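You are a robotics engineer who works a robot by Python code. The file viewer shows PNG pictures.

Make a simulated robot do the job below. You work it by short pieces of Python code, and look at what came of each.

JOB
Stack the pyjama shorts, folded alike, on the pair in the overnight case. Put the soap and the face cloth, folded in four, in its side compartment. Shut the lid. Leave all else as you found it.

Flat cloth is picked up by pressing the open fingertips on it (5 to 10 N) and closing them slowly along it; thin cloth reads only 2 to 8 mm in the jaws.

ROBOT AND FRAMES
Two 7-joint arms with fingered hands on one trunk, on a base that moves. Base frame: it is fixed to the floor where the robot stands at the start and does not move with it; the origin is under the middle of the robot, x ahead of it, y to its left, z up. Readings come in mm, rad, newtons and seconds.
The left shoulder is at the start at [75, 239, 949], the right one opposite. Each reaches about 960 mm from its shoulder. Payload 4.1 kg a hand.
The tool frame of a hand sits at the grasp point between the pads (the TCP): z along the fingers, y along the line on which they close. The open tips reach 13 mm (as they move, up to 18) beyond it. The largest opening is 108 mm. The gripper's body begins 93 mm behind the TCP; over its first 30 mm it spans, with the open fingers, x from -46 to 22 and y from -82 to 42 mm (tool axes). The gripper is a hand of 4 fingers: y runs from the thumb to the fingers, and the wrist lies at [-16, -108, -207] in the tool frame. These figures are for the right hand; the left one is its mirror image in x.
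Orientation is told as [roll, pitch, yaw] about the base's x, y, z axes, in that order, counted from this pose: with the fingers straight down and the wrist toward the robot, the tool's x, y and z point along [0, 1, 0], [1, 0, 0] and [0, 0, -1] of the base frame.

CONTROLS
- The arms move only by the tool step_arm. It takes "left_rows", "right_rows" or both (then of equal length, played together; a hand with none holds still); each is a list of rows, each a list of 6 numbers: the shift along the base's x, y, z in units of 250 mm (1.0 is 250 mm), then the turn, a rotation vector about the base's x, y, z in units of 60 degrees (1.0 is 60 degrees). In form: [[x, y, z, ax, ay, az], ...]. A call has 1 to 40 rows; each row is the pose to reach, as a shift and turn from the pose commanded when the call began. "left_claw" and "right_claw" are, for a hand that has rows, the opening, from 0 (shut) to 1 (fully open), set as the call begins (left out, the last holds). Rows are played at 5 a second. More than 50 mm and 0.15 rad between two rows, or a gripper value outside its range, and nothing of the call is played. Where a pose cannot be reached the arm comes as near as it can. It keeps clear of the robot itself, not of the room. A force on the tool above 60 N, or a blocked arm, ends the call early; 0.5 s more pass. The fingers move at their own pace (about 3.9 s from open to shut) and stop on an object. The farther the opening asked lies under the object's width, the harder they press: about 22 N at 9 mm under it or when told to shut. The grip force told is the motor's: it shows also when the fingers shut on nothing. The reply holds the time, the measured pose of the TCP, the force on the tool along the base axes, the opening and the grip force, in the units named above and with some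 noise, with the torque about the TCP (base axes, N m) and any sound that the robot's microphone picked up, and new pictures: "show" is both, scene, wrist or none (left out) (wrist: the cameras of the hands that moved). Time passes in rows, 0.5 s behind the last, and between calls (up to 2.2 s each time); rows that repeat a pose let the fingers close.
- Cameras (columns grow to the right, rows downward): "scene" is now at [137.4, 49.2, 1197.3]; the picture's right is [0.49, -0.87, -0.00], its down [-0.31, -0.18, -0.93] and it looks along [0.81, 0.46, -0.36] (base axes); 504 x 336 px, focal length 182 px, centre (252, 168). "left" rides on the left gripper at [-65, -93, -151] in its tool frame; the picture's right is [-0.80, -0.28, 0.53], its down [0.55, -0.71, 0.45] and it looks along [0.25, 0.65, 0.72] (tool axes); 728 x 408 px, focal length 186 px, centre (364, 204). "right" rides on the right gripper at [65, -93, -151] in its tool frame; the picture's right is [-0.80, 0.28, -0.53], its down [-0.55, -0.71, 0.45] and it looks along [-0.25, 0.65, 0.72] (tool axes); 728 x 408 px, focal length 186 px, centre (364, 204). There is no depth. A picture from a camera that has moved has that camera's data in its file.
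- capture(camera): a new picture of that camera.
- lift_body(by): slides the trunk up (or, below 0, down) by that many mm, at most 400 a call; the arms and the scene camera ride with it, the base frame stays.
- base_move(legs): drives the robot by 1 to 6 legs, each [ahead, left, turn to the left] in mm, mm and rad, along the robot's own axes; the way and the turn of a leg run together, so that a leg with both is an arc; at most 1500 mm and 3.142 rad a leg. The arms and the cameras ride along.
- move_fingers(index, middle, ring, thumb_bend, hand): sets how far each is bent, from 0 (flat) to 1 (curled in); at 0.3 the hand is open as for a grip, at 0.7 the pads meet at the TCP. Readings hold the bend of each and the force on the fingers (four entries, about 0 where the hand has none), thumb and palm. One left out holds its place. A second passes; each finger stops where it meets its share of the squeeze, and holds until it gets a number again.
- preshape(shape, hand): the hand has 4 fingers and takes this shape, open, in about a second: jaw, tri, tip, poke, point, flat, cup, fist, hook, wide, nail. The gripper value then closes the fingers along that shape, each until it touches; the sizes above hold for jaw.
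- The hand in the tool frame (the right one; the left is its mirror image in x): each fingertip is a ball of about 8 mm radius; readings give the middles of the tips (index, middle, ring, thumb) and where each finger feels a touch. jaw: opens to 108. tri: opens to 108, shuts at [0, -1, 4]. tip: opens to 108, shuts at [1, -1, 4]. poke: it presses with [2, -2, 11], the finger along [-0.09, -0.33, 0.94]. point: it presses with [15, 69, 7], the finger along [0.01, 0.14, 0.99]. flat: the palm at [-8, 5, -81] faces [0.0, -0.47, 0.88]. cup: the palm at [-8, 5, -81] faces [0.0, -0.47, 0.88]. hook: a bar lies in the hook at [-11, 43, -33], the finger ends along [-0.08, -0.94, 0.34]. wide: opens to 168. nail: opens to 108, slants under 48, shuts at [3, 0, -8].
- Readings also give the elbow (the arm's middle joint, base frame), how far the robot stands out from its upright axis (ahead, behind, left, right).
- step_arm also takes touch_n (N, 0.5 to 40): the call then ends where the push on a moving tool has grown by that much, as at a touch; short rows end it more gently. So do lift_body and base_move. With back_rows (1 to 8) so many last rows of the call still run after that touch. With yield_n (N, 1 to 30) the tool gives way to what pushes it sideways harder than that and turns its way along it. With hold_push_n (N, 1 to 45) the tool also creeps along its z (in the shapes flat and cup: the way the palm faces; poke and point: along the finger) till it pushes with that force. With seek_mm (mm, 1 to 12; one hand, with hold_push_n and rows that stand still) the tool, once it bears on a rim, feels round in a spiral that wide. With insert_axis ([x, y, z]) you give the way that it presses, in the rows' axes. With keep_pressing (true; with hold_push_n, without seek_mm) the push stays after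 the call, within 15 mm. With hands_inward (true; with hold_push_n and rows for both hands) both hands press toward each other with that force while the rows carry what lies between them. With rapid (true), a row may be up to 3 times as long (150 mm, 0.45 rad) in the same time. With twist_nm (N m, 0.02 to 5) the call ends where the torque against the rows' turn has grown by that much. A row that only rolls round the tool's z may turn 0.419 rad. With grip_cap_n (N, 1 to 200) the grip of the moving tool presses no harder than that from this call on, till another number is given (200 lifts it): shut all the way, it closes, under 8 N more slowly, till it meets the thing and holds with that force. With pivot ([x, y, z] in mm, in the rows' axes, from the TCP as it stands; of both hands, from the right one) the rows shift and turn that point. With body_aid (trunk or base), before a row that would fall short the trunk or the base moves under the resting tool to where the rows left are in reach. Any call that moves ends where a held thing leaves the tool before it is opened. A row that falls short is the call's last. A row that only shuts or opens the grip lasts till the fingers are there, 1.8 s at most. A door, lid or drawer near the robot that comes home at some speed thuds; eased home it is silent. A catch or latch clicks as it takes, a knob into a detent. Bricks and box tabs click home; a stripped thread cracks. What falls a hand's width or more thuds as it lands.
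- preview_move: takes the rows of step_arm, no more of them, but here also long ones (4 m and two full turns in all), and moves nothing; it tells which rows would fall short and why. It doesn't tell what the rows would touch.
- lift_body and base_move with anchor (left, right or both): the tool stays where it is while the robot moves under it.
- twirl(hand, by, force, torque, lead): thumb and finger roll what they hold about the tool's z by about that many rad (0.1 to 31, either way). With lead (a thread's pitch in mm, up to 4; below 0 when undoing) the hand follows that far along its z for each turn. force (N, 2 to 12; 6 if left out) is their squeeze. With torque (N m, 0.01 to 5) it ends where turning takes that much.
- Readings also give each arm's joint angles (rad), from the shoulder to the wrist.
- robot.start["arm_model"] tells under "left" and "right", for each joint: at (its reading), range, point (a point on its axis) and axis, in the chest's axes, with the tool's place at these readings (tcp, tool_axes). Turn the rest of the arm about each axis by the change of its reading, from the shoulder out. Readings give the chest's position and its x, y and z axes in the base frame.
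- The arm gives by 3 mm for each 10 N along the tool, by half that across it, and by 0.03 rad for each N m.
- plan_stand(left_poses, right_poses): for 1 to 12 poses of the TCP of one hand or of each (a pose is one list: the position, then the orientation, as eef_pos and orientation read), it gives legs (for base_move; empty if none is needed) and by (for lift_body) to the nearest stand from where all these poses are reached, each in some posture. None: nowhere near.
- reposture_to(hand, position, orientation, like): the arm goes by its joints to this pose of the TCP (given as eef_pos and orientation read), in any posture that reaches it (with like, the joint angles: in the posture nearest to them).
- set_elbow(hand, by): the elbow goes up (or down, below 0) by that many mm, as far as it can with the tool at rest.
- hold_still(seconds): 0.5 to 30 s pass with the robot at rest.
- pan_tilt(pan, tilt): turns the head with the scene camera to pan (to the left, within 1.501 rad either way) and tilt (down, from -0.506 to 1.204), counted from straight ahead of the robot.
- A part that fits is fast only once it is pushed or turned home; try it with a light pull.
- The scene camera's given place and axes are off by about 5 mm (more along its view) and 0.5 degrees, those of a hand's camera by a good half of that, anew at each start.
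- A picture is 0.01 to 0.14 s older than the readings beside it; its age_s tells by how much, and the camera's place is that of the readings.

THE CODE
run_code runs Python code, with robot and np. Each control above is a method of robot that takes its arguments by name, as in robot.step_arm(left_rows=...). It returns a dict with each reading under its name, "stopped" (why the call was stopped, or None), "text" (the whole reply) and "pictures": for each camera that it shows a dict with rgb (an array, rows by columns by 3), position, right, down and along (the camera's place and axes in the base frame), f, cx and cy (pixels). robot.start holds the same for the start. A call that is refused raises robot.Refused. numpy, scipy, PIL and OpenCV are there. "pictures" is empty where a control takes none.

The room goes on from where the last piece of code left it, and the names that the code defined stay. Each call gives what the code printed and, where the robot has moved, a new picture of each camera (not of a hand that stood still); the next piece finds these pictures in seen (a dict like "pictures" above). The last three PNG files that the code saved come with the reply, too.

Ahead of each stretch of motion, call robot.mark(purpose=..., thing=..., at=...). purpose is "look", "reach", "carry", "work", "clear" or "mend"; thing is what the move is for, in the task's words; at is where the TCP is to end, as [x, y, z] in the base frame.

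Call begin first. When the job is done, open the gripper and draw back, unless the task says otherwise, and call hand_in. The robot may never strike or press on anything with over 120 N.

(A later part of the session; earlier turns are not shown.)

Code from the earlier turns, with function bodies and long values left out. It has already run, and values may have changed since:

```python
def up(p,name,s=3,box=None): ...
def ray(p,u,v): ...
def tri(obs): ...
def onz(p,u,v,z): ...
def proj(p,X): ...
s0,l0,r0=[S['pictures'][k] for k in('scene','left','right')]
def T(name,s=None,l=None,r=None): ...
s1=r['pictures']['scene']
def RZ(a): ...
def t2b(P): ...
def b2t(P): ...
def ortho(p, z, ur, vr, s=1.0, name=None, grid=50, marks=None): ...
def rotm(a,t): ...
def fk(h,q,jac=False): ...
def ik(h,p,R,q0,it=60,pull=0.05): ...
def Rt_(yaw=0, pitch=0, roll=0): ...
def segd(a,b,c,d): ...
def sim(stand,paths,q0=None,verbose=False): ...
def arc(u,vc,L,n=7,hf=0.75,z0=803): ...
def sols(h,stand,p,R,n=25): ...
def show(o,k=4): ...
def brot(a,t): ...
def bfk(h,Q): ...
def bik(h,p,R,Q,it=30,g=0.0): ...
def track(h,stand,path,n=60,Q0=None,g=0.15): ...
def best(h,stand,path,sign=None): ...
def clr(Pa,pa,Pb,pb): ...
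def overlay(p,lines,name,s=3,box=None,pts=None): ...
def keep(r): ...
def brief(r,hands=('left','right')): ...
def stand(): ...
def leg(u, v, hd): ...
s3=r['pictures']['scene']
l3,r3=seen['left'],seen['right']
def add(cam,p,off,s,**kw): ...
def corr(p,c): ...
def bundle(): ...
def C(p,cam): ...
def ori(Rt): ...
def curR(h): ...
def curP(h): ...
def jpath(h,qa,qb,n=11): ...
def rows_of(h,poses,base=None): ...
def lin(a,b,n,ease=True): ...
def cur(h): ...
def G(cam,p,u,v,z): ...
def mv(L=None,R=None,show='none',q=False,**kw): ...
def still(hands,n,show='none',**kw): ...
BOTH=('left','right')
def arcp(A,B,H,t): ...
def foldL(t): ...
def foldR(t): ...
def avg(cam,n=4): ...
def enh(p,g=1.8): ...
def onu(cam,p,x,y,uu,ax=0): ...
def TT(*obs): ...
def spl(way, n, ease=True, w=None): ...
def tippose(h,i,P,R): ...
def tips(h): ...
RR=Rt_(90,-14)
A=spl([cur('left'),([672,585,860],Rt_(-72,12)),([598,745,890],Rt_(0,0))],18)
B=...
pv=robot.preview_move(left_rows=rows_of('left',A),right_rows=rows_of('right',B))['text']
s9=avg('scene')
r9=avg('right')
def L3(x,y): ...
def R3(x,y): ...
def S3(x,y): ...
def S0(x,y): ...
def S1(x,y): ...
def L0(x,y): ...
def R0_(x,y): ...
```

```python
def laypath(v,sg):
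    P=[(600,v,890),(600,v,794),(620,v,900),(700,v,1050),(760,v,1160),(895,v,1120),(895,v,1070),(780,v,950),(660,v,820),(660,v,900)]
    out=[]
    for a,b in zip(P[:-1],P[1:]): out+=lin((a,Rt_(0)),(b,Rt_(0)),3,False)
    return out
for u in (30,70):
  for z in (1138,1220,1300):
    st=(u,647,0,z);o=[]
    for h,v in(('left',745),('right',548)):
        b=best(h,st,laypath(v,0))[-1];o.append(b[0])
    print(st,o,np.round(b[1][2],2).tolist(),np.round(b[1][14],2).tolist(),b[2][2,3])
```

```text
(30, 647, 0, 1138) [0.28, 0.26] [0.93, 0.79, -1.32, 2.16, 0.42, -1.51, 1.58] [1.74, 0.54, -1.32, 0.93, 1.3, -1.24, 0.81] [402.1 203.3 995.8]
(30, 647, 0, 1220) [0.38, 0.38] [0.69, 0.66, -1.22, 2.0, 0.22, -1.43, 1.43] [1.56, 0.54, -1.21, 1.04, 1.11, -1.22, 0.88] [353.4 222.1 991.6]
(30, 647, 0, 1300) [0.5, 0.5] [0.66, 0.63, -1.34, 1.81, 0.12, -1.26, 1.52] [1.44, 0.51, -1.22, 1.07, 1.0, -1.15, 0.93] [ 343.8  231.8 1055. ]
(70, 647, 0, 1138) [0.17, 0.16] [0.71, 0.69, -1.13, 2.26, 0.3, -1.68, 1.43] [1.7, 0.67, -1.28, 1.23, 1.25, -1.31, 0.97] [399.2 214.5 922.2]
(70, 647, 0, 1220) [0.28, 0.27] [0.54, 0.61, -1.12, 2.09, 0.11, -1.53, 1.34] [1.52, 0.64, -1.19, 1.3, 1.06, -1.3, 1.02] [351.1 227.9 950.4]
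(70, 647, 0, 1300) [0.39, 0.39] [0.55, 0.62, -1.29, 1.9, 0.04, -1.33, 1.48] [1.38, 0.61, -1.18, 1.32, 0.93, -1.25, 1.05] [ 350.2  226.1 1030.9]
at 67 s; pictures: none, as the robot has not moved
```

```python
robot.mark(purpose="reach",thing="pyjama shorts, crosswise fold line",at=t2b([604,548,794]).tolist())
keep(robot.lift_body(by=130))
keep(robot.base_move(legs=[leg(30,647,0)]))
r=robot.pan_tilt(pan=-0.2,tilt=0.85);brief(r);print(stand())
s10=avg('scene')
ortho(enh(C(s10,'scene'),1.5),788,(330,930),(380,880),2,'o1.png')
```

```text
t 73.5 stopped None
  left T [ 589.5  728.6 1019.7] ori [0.002, -0.007, 0.698] F [-0.2 -1.2  0.7] w 65.7 g 0.0 ff [0.0, 0.1, 0.0, 0.0, 0.0, 0.1] q [1.1, 0.67, -1.2, 2.26, 0.66, -1.99, 1.95]
  right T [515.2 371.9 945.4] ori [-0.005, 0.244, 2.272] F [-0.4 -0.4 -1.6] w 98.9 g 0.1 ff [0.0, 0.1, 0.0, 0.1, 0.0, 0.0] q [1.17, 1.34, -1.4, 2.2, 1.77, -1.02, -0.97]
(np.float64(25.983095879360707), np.float64(643.043574517718), np.float64(0.3346494441863438), 1267.7)
at 74 s; pictures: scene, right, left, o1.png
```

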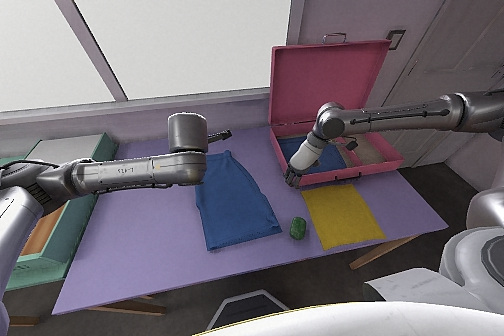

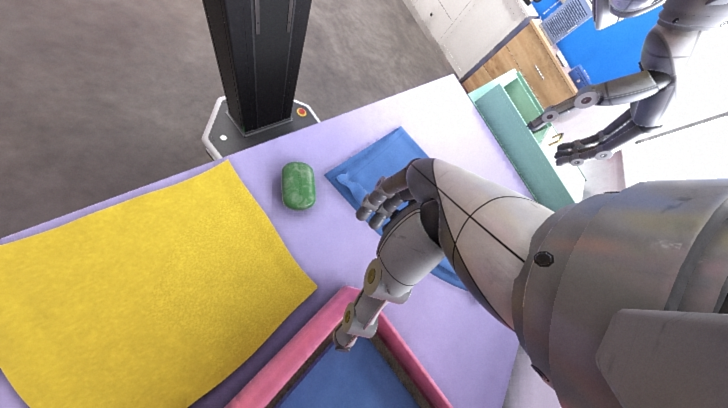

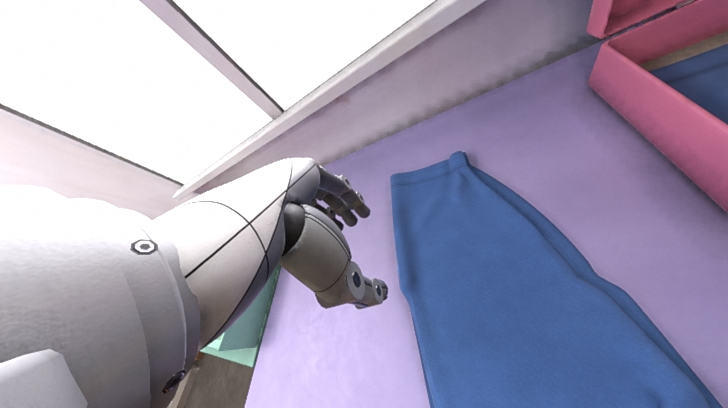

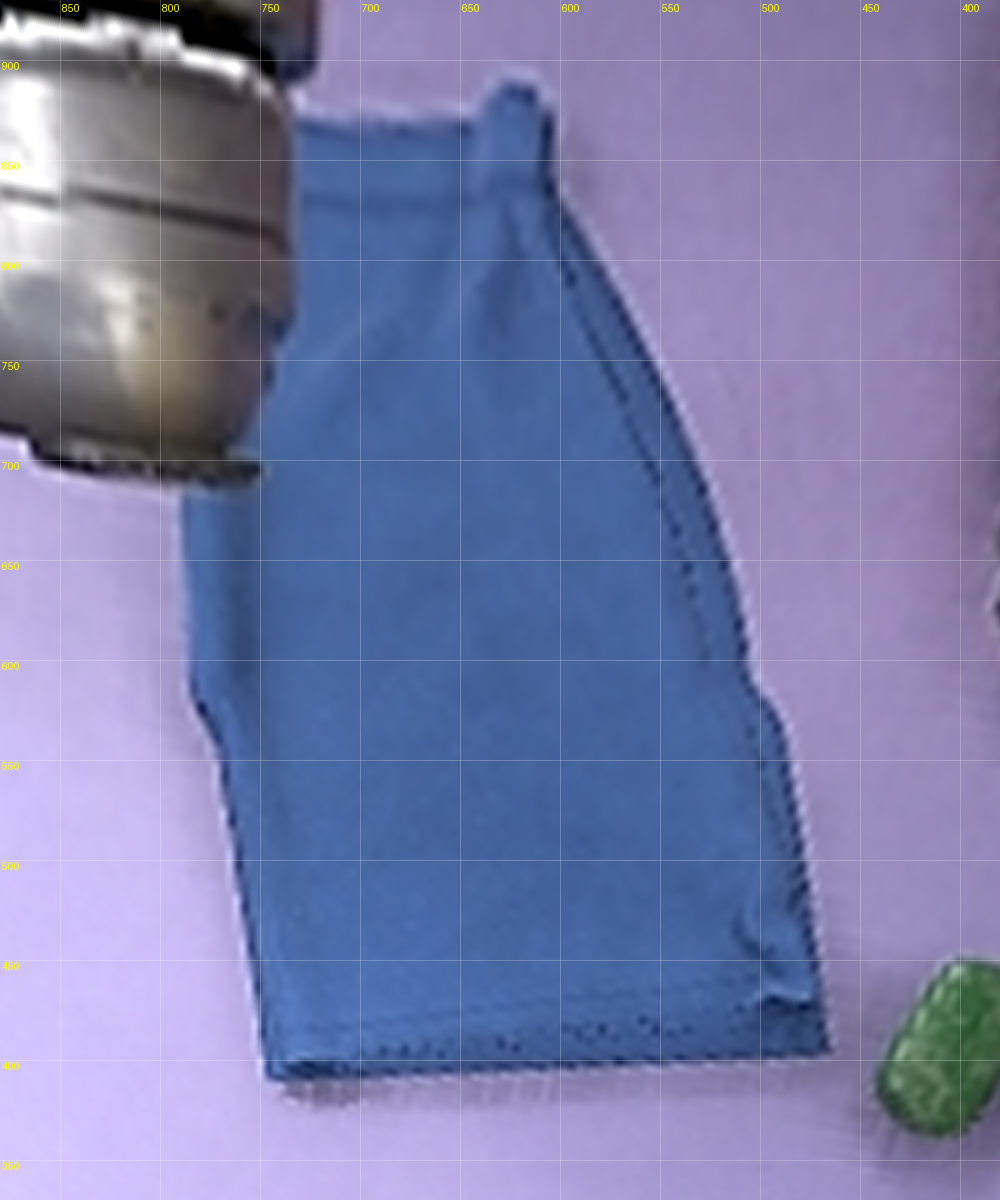

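```python
RL=Rt_(2.3,0,-4);RR=Rt_(2.3,0,4)
A=spl([cur('left'),([592,752,900],RL),([592.5,750,803],RL)],22,w=[14,8])
B=spl([cur('right'),([560,470,930],Rt_(50,-5,2)),([598,548,875],RR),([600.5,555,803],RR)],22,w=[8,7,7])
pv=robot.preview_move(left_rows=rows_of('left',A),right_rows=rows_of('right',B))['text'];print(pv)
if pv.startswith('every row'):
    r=mv(A,B,left_claw=0.53,right_claw=0.53)
    r=still(BOTH,14,hold_push_n=9)
    print(tips('left'),tips('right'))
```

```text
every row is in reach
left fingertips at the last pose, as now bent (base frame): [[373.0, 902.0, 799.0], [367.0, 920.0, 798.0], [362.0, 936.0, 800.0], [292.0, 886.0, 799.0]]
right fingertips at the last pose, as now bent (base frame): [[429.0, 734.0, 799.0], [435.0, 716.0, 798.0], [442.0, 700.0, 800.0], [330.0, 677.0, 807.0]]
Traceback (most recent call last):
  File "code40", line 7, in <module>
    r=mv(A,B,left_claw=0.53,right_claw=0.53)
  File "code18", line 6, in mv
    r=robot.step_arm(show=show,**a,**kw)
Refused: row 7 steps farther than a row can; nothing moved
at 74 s; pictures: scene
```

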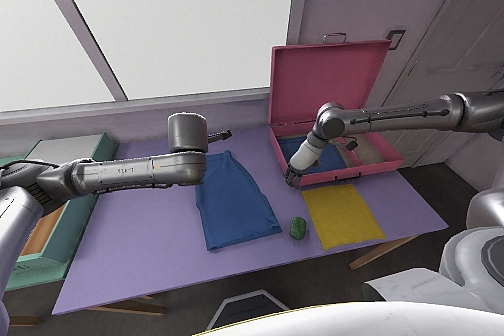

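```python
A=spl([cur('left'),([592,752,900],RL),([592.5,750,803],RL)],27,w=[16,6])
B=spl([cur('right'),([560,470,930],Rt_(55,-5,2)),([598,548,875],RR),([600.5,555,803],RR)],27,w=[8.5,8,5.5])
r=mv(A,B,left_claw=0.53,right_claw=0.53)
r=still(BOTH,14,hold_push_n=9)
print(tips('left'),tips('right'))
```

```text
t 80.0 stopped None
  left T [592.3 750.9 802.7] ori [-0.07, 0.0, 0.354] F [ 0.3 -1.3  2.2] w 56.7 g 0.1 ff [0.0, 0.0, 0.1, 0.0, 0.1, 0.0] q [0.83, 0.76, -1.51, 1.97, 0.19, -1.25, 1.76]
  right T [600.6 554.6 803.2] ori [0.07, 0.004, 0.358] F [-0.2 -0.  -0.1] w 57.4 g 0.1 ff [0.0, 0.1, 0.0, 0.0, 0.1, 0.0] q [0.66, 0.7, -1.28, 1.94, 0.18, -1.25, 1.49]
  > left joints allow a turn about the tool's z of: [6.283, -1.571]
  > right joints allow a turn about the tool's z of: [0.873, -6.283]
t 83.3 stopped None
  left T [592.2 750.8 794.2] ori [-0.068, -0.005, 0.356] F [-1.4  1.2  8.9] w 56.7 g 0.1 ff [0.0, 0.1, 0.0, 0.0, 0.1, 0.1] q [0.81, 0.74, -1.51, 1.94, 0.17, -1.24, 1.76]
  right T [600.6 555.1 796.4] ori [0.068, -0.005, 0.356] F [ 1.  -2.2  8.2] w 57.0 g 0.2 ff [0.0, 0.1, 0.1, 0.0, 0.0, 0.0] q [0.65, 0.68, -1.28, 1.92, 0.16, -1.24, 1.49]
  > left joints allow a turn about the tool's z of: [6.283, -1.047]
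  > right joints allow a turn about the tool's z of: [0.873, -6.283]
[[628.7 743.1 790.4]
 [627.9 760.9 790.6]
 [627.8 780.1 792.9]
 [554.9 753.8 790.6]] [[636.4 564.9 792.3]
 [636.4 546.7 791.5]
 [639.2 529.  793.8]
 [564.7 550.2 793.2]]
at 83 s; pictures: scene, right, left
```

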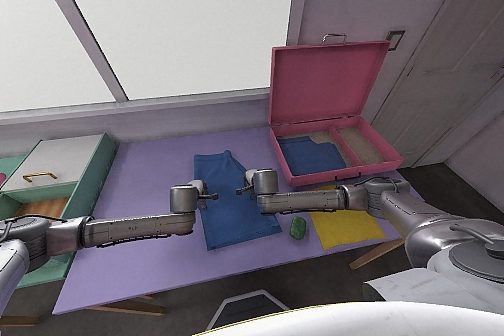

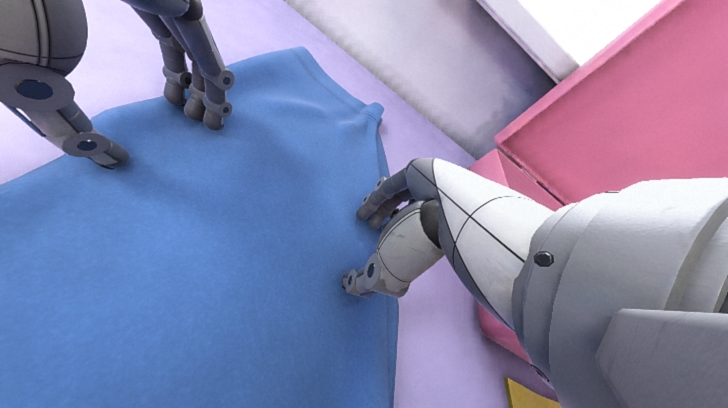

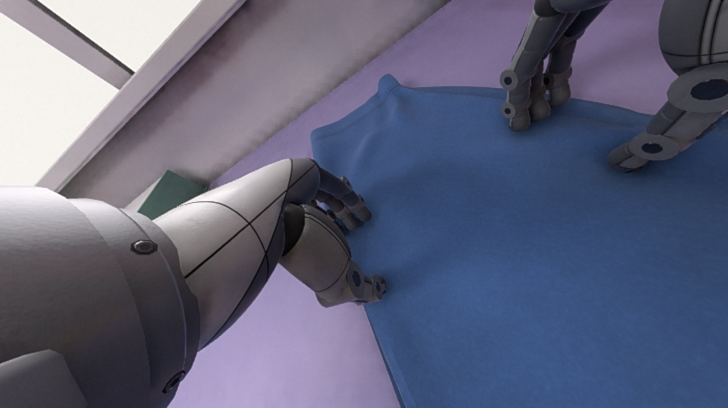

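```python
robot.mark(purpose="work",thing="pyjama shorts, pinch the crosswise fold",at=t2b([600,555,795]).tolist())
r=still(BOTH,13,hold_push_n=9,left_claw=0,right_claw=0)
s11=avg('scene');ortho(enh(C(s11,'scene'),1.5),788,(330,930),(380,880),2,'o1.png')
l11,r11=avg('left'),avg('right')
up(enh(l11,1.3),'a.png',3,(280,0,728,408));up(enh(r11,1.3),'b.png',3,(0,0,450,408))
```

```text
t 89.2 stopped None
  left T [592.3 749.8 795.2] ori [-0.07, 0.0, 0.354] F [0.1 0.4 7.8] w 0.0 g 21.9 ff [0.1, 0.0, 0.0, 0.0, 0.1, 0.0] q [0.82, 0.74, -1.51, 1.95, 0.18, -1.24, 1.75]
  right T [601.2 556.  797.7] ori [0.07, 0.0, 0.358] F [1.5 0.3 9.4] w 0.0 g 22.0 ff [0.1, 0.0, 0.0, 0.0, 0.0, 0.1] q [0.66, 0.68, -1.28, 1.92, 0.17, -1.24, 1.49]
  > left joints allow a turn about the tool's z of: [6.283, -1.047]
  > right joints allow a turn about the tool's z of: [0.873, -6.283]
at 89 s; pictures: scene, right, left, o1.png, a.png, b.png
```

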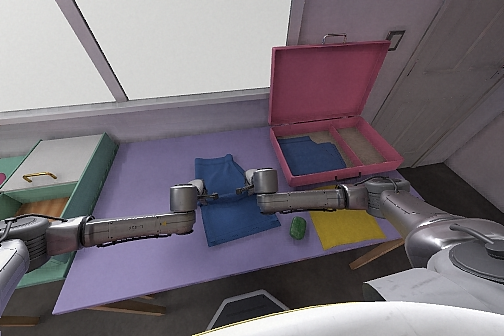

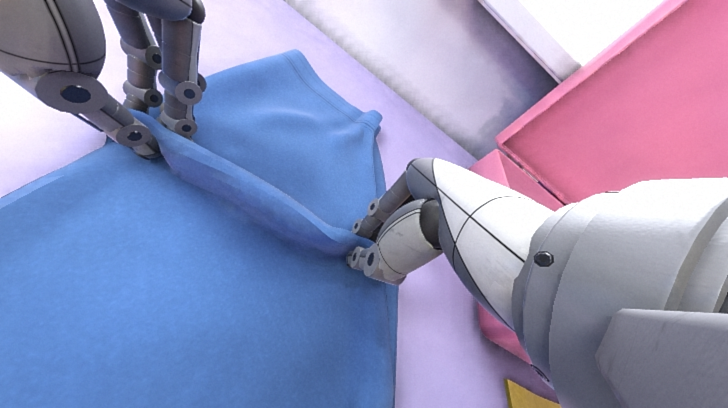

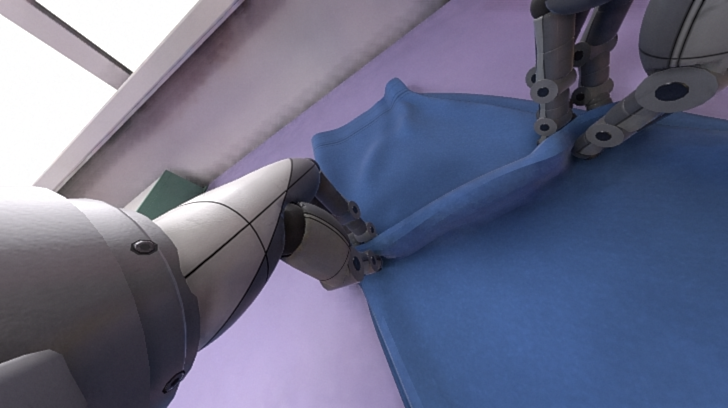

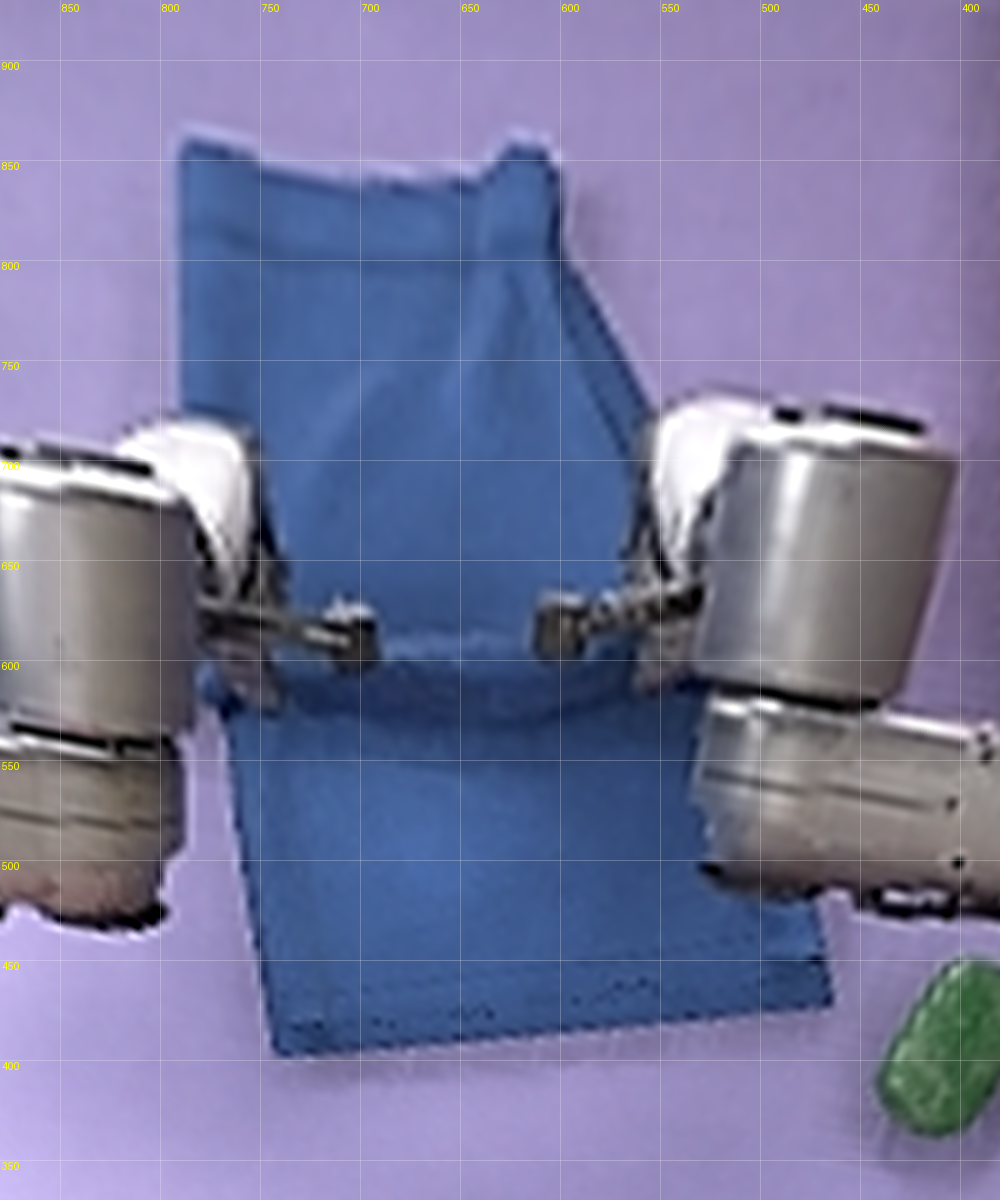

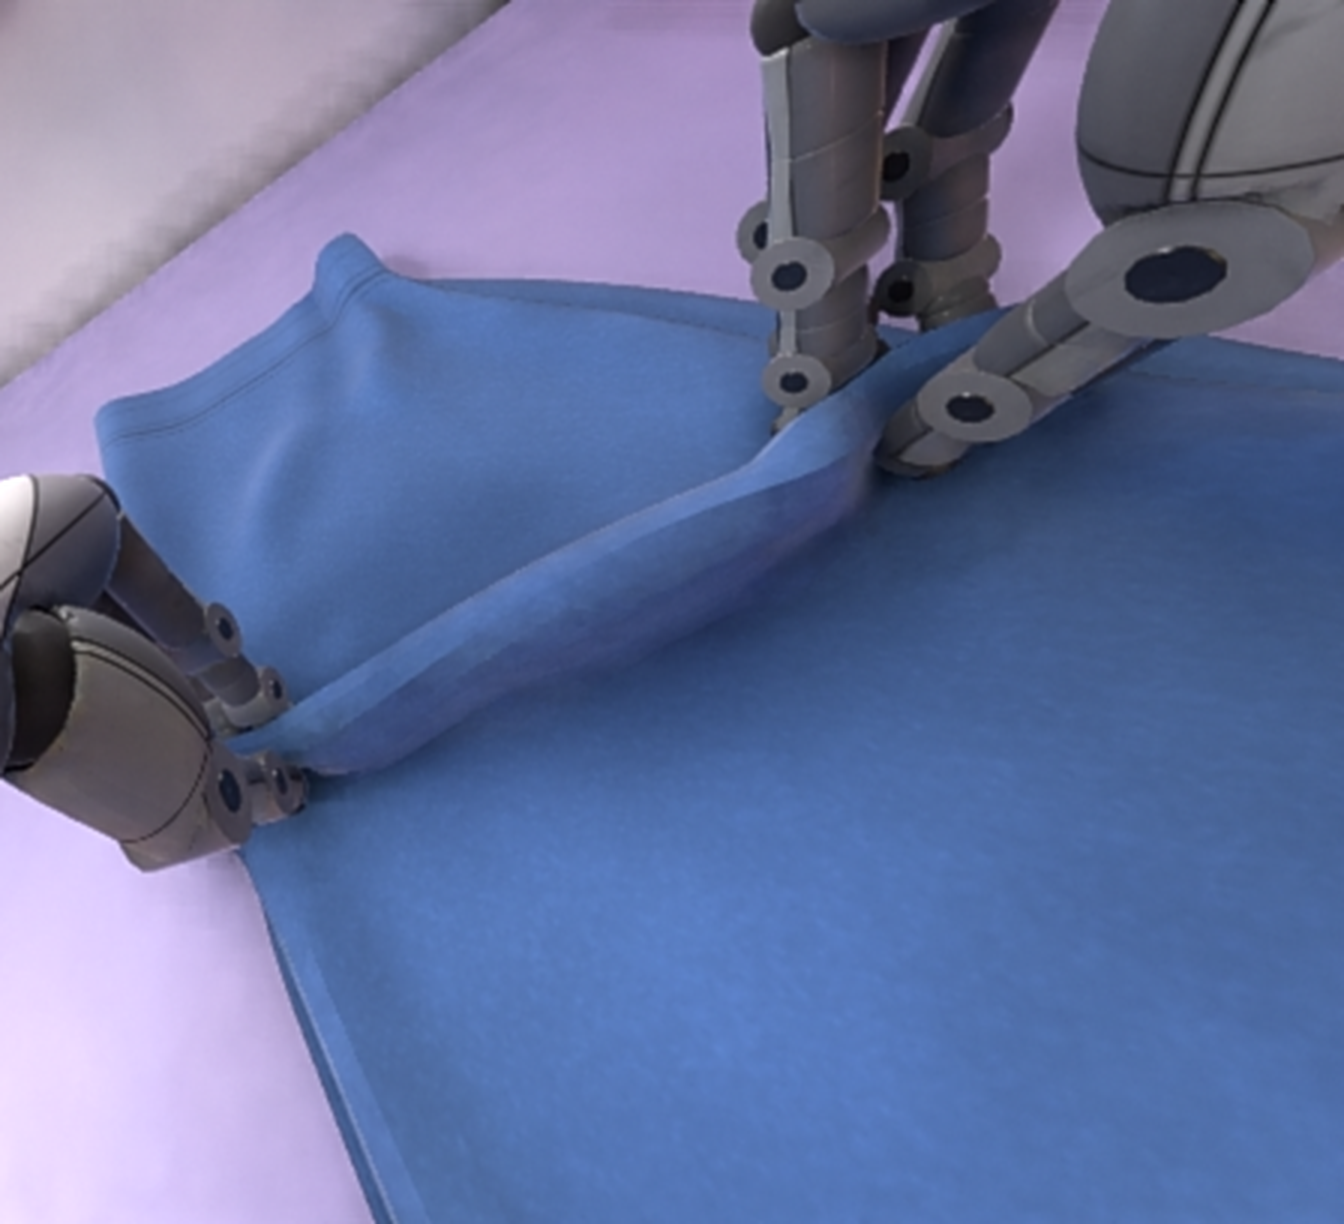

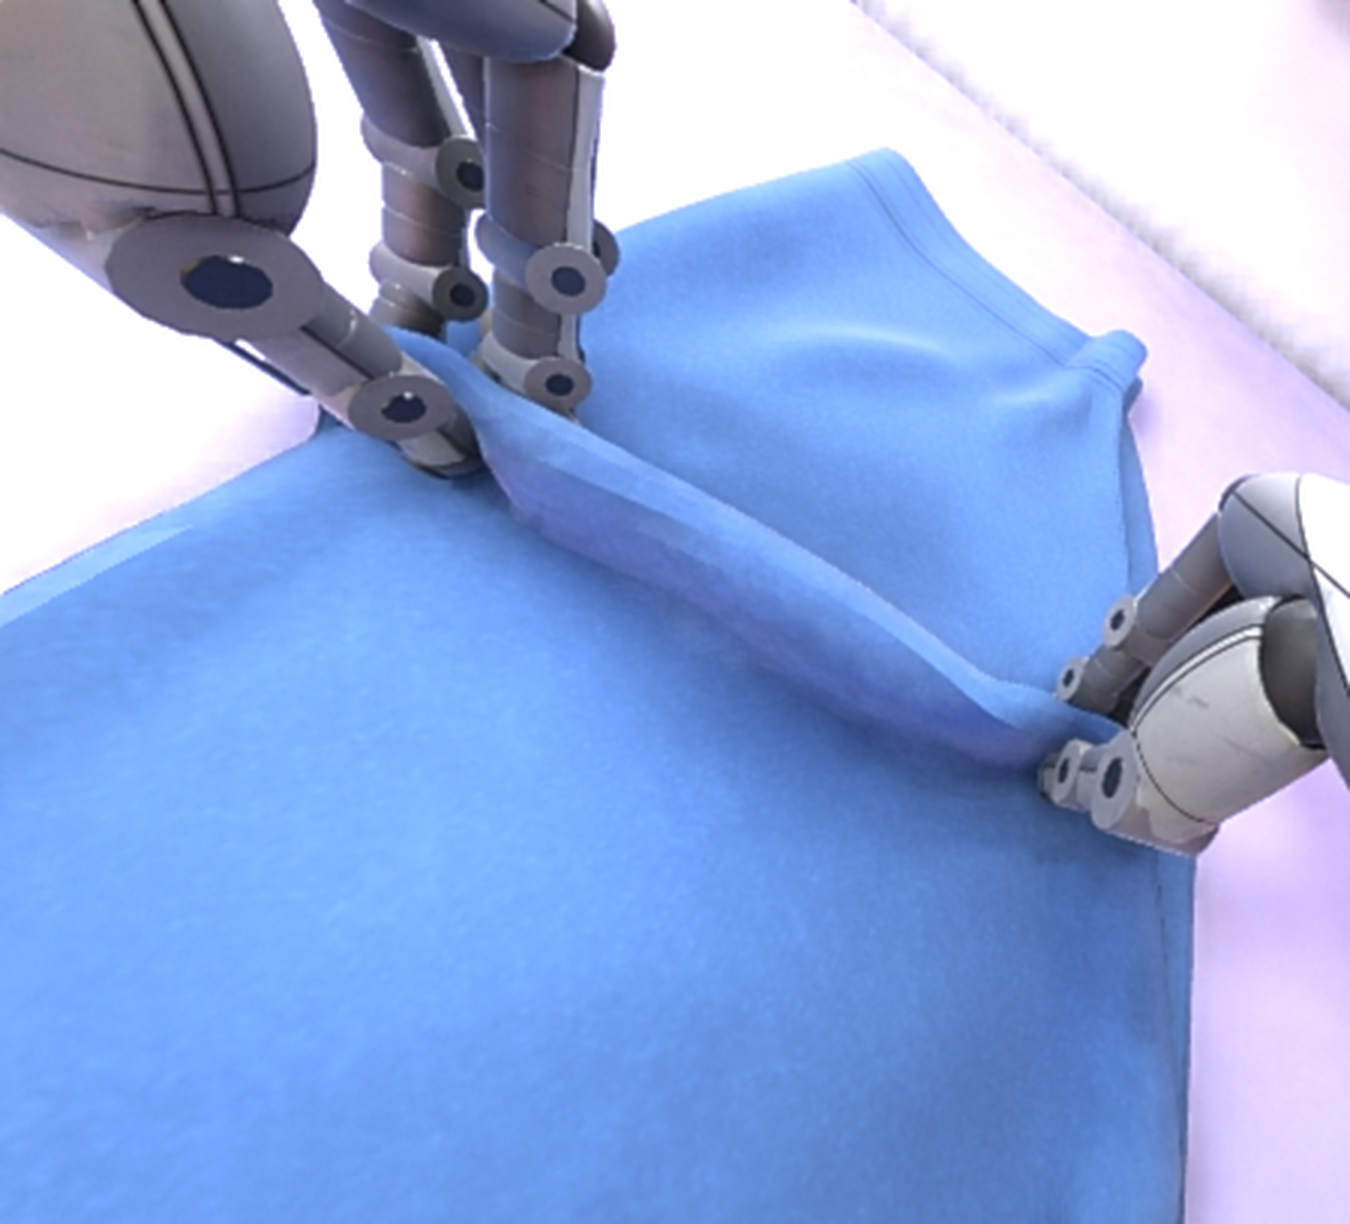

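```python
robot.mark(purpose="carry",thing="pyjama shorts",at=t2b([665,205,825]).tolist())
A=lin(cur('left'),([597,750,930],Rt_(1.5,0,-4)),12);B=lin(cur('right'),([603,556,932],Rt_(1.5,0,4)),12)
r=mv(A,B)
```

```text
t 92.9 stopped None
  left T [597.  750.  926.1] ori [-0.072, 0.0, 0.339] F [-0.9  0.1 -0.6] w 0.0 g 22.5 ff [0.0, 0.1, 0.0, 0.0, 0.0, 0.0] q [0.99, 0.86, -1.4, 2.21, 0.42, -1.41, 1.71]
  right T [602.4 555.6 927. ] ori [0.072, 0.005, 0.339] F [ 0.8  0.7 -2.4] w 0.0 g 22.0 ff [0.1, 0.0, 0.1, 0.1, 0.0, 0.0] q [0.8, 0.76, -1.15, 2.18, 0.39, -1.51, 1.48]
  > left joints allow a turn about the tool's z of: [1.222, -1.396]
  > right joints allow a turn about the tool's z of: [1.396, -4.363]
at 93 s; pictures: scene, right, left
```

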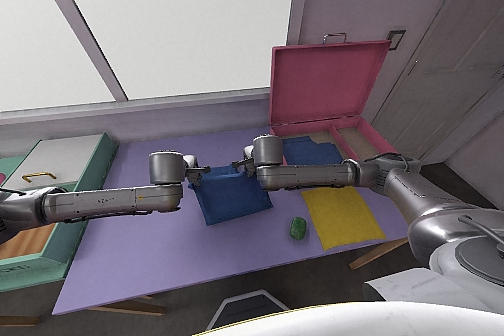

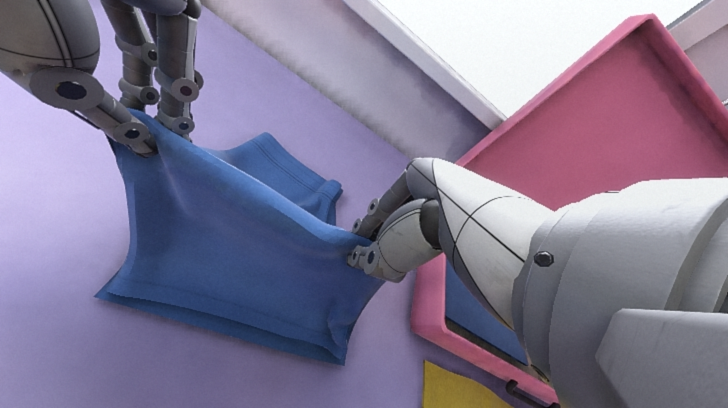

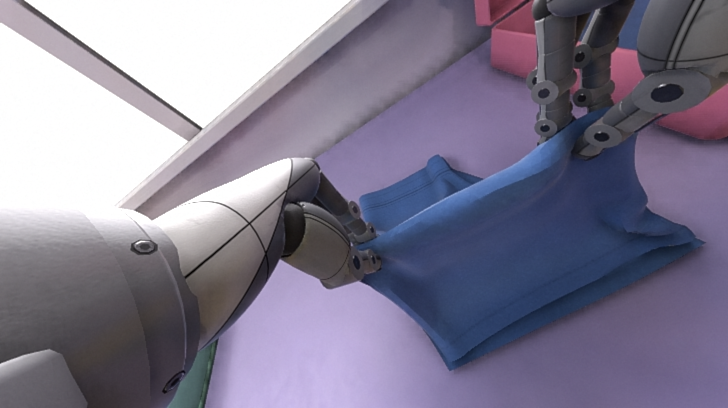

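```python
RL=Rt_(0,0,-4);RR=Rt_(0,0,4)
A=spl([cur('left'),([640,750,1050],RL),([740,750,1160],RL)],16);B=spl([cur('right'),([642,556,1050],RR),([740,556,1160],RR)],16)
pv=robot.preview_move(left_rows=rows_of('left',A),right_rows=rows_of('right',B))['text'];print(pv)
r=mv(A,B)
s12=avg('scene');up(enh(s12,1.5),'c.png',5,(130,60,400,300))
```

```text
every row is in reach
left fingertips at the last pose, as now bent (base frame): [[475.0, 933.0, 1157.0], [472.0, 949.0, 1155.0], [465.0, 969.0, 1157.0], [456.0, 936.0, 1156.0]]
right fingertips at the last pose, as now bent (base frame): [[531.0, 767.0, 1157.0], [539.0, 751.0, 1155.0], [541.0, 731.0, 1157.0], [517.0, 752.0, 1156.0]]
t 97.3 stopped None
  left T [ 740.4  749.4 1159.9] ori [-0.068, -0.003, 0.312] F [-0.6 -0.2 -1.7] w 0.0 g 21.7 ff [0.1, 0.0, 0.0, 0.0, 0.0, 0.0] q [1.42, 0.87, -1.15, 1.88, 1.02, -1.4, 1.34]
  right T [ 740.   556.  1160.2] ori [0.063, -0.002, 0.311] F [-0.   0.5 -0.9] w 0.0 g 22.4 ff [0.1, 0.0, 0.1, 0.0, 0.0, 0.0] q [1.26, 0.75, -0.9, 1.87, 0.9, -1.61, 1.25]
  > left joints allow a turn about the tool's z of: [2.443, -0.873]
  > right joints allow a turn about the tool's z of: [0.873, -2.443]
at 97 s; pictures: scene, right, left, c.png
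```

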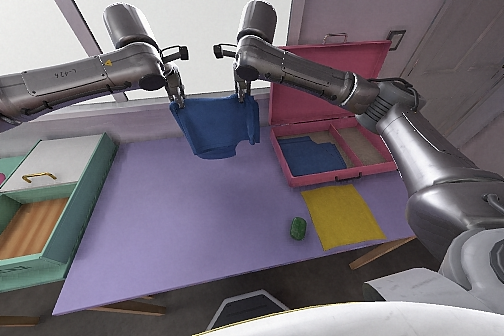

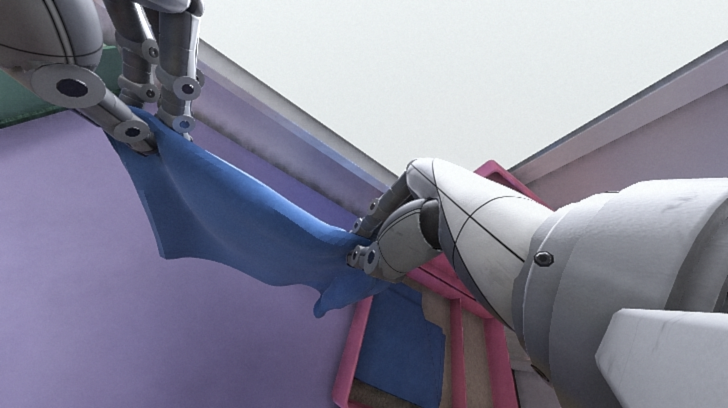

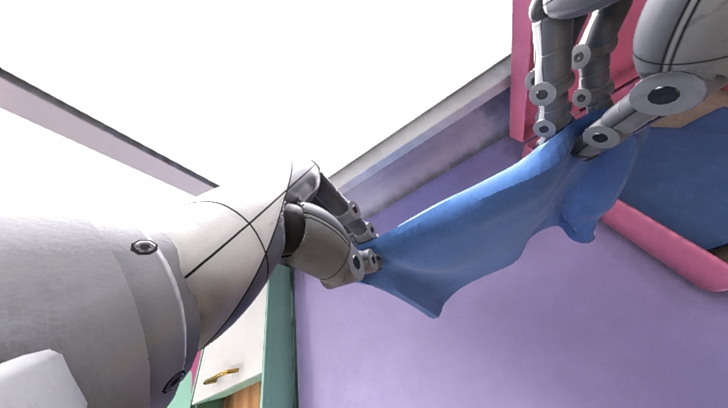

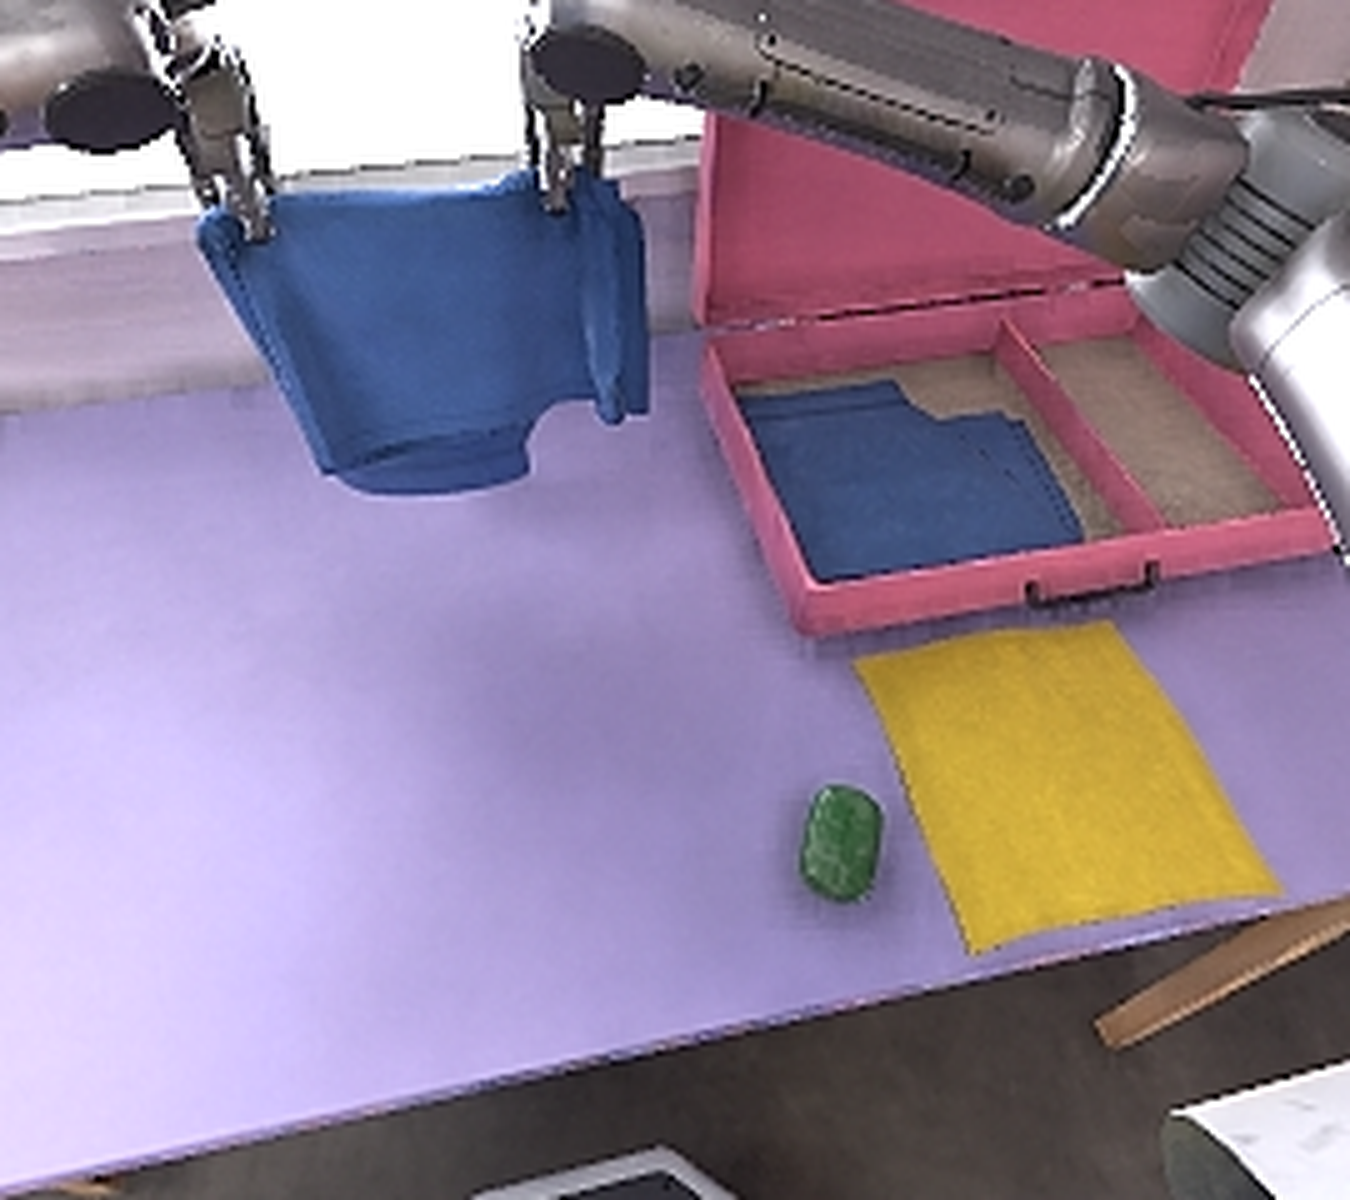

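```python
print('bottom',onu('scene',s12,130+420/5,60+494/5,745),onu('scene',s12,130+420/5,60+494/5,765))
u,v,hd,z=stand()
r=robot.base_move(legs=[leg(30,v-446,0)]);brief(r);print(stand())
s13=avg('scene');up(enh(s13,1.5),'c.png',5,(100,30,380,300))
```

```text
bottom [745.  686.5 883.5] [765.  688.3 863.1]
t 102.6 stopped None
  left T [ 746.7  302.5 1160. ] ori [-0.068, -0.003, 0.311] F [ 0.1 -0.6 -0.2] w 0.0 g 21.7 ff [0.0, 0.1, 0.0, 0.0, 0.0, 0.0] q [1.42, 0.87, -1.15, 1.88, 1.02, -1.4, 1.34]
  right T [ 745.8  109.3 1160.5] ori [0.066, -0.002, 0.311] F [ 0.6  0.8 -1. ] w 0.0 g 22.2 ff [0.0, 0.0, 0.0, 0.1, 0.1, 0.1] q [1.26, 0.75, -0.9, 1.87, 0.9, -1.61, 1.25]
(np.float64(32.93868085858961), np.float64(201.6929431172444), np.float64(0.6211283417517557), 1269.4)
at 103 s; pictures: scene, right, left, c.png
```

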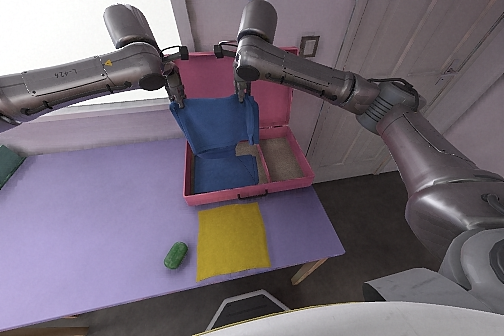

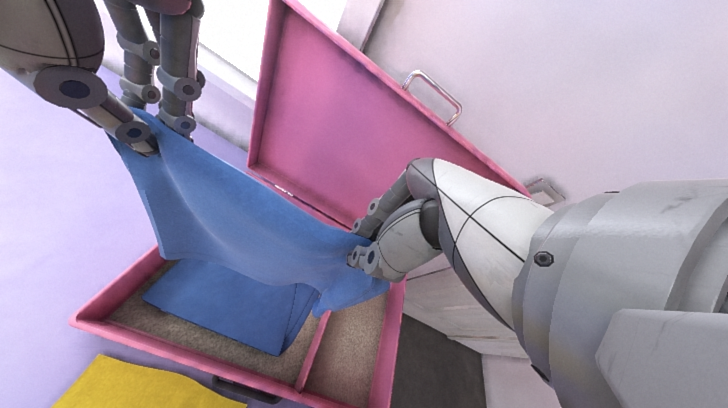

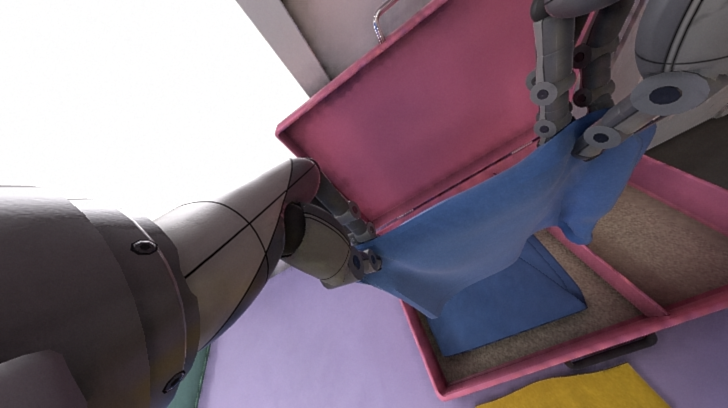

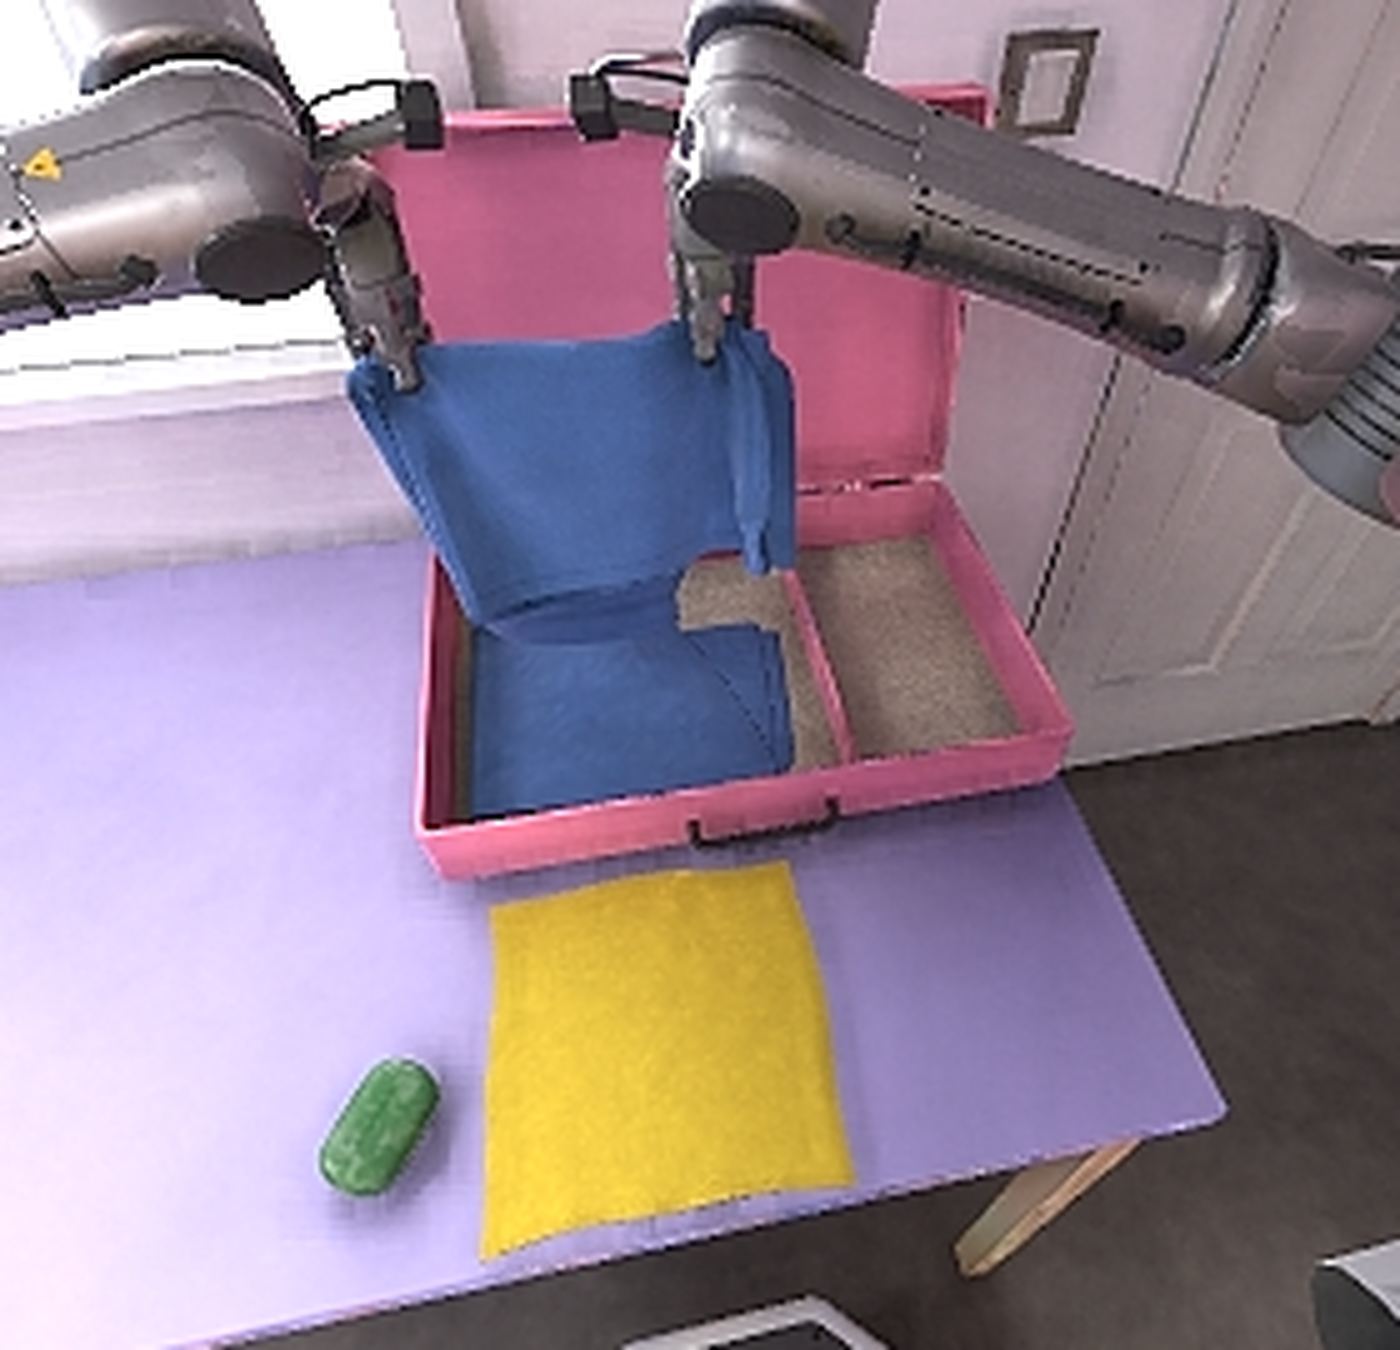

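```python
l13=avg('left');pc=C(l13,'left');Pr,Rr=cur('right')
for x,y in [(585,159),(612,147),(640,130),(665,114),(700,103),(727,88)]:
    o,d=ray(pc,x,y);o,d=Rr.T@(b2t(o)-Pr),Rr.T@b2t(d);print((o+d*(-3-o[0])/d[0]),end=' ')
print()
def pair(uz,n,vl=302.5,vr=109.0,pitch=None,w=None,ease=True):
    pitch=pitch or [0]*len(uz)
    A=spl([cur('left')]+[([u,vl,z],Rt_(0,p,-4)) for (u,z),p in zip(uz,pitch)],n,w=w,ease=ease)
    B=spl([cur('right')]+[([u,vr,z],Rt_(0,p,4)) for (u,z),p in zip(uz,pitch)],n,w=w,ease=ease);return A,B
A,B=pair([(860,1120),(905,1085),(910,1064),(880,1045),(845,1016)],26,w=[8,4,3,4,5])
pv=robot.preview_move(left_rows=rows_of('left',A),right_rows=rows_of('right',B))['text'];print(pv)
if pv.startswith('every row'): r=mv(A,B)
s14=avg('scene');up(enh(s14,1.6),'c.png',8,(150,70,320,220))
```

```text
[ -3.  -12.1  24.3] [ -3.  -21.7   4.6] [ -3.  -27.7 -13.6] [ -3.  -31.6 -26.6] [ -3. -39. -36.] [ -3.  -41.9 -44.3] 
every row is in reach
left fingertips at the last pose, as now bent (base frame): [[713.0, 540.0, 1013.0], [710.0, 556.0, 1011.0], [701.0, 575.0, 1013.0], [694.0, 543.0, 1012.0]]
right fingertips at the last pose, as now bent (base frame): [[769.0, 374.0, 1012.0], [777.0, 359.0, 1010.0], [780.0, 338.0, 1012.0], [755.0, 360.0, 1011.0]]
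t 110.0 stopped None
  left T [ 845.3  302.7 1015.6] ori [-0.068, -0.003, 0.312] F [ 1.3 -1.2  0.4] w 0.0 g 22.0 ff [0.0, 0.0, 0.0, 0.0, 0.1, 0.0] q [1.28, 0.66, -1.26, 1.44, 0.86, -1.11, 1.19]
  right T [ 844.7  108.8 1015.5] ori [0.066, -0.002, 0.311] F [-0.4 -0.1 -0.1] w 0.0 g 22.4 ff [0.1, 0.0, 0.0, 0.0, 0.0, 0.1] q [1.15, 0.58, -1.01, 1.43, 0.72, -1.26, 1.09]
  > left joints allow a turn about the tool's z of: [1.396, -0.873]
  > right joints allow a turn about the tool's z of: [0.698, -1.396]
at 110 s; pictures: scene, right, left, c.png
```

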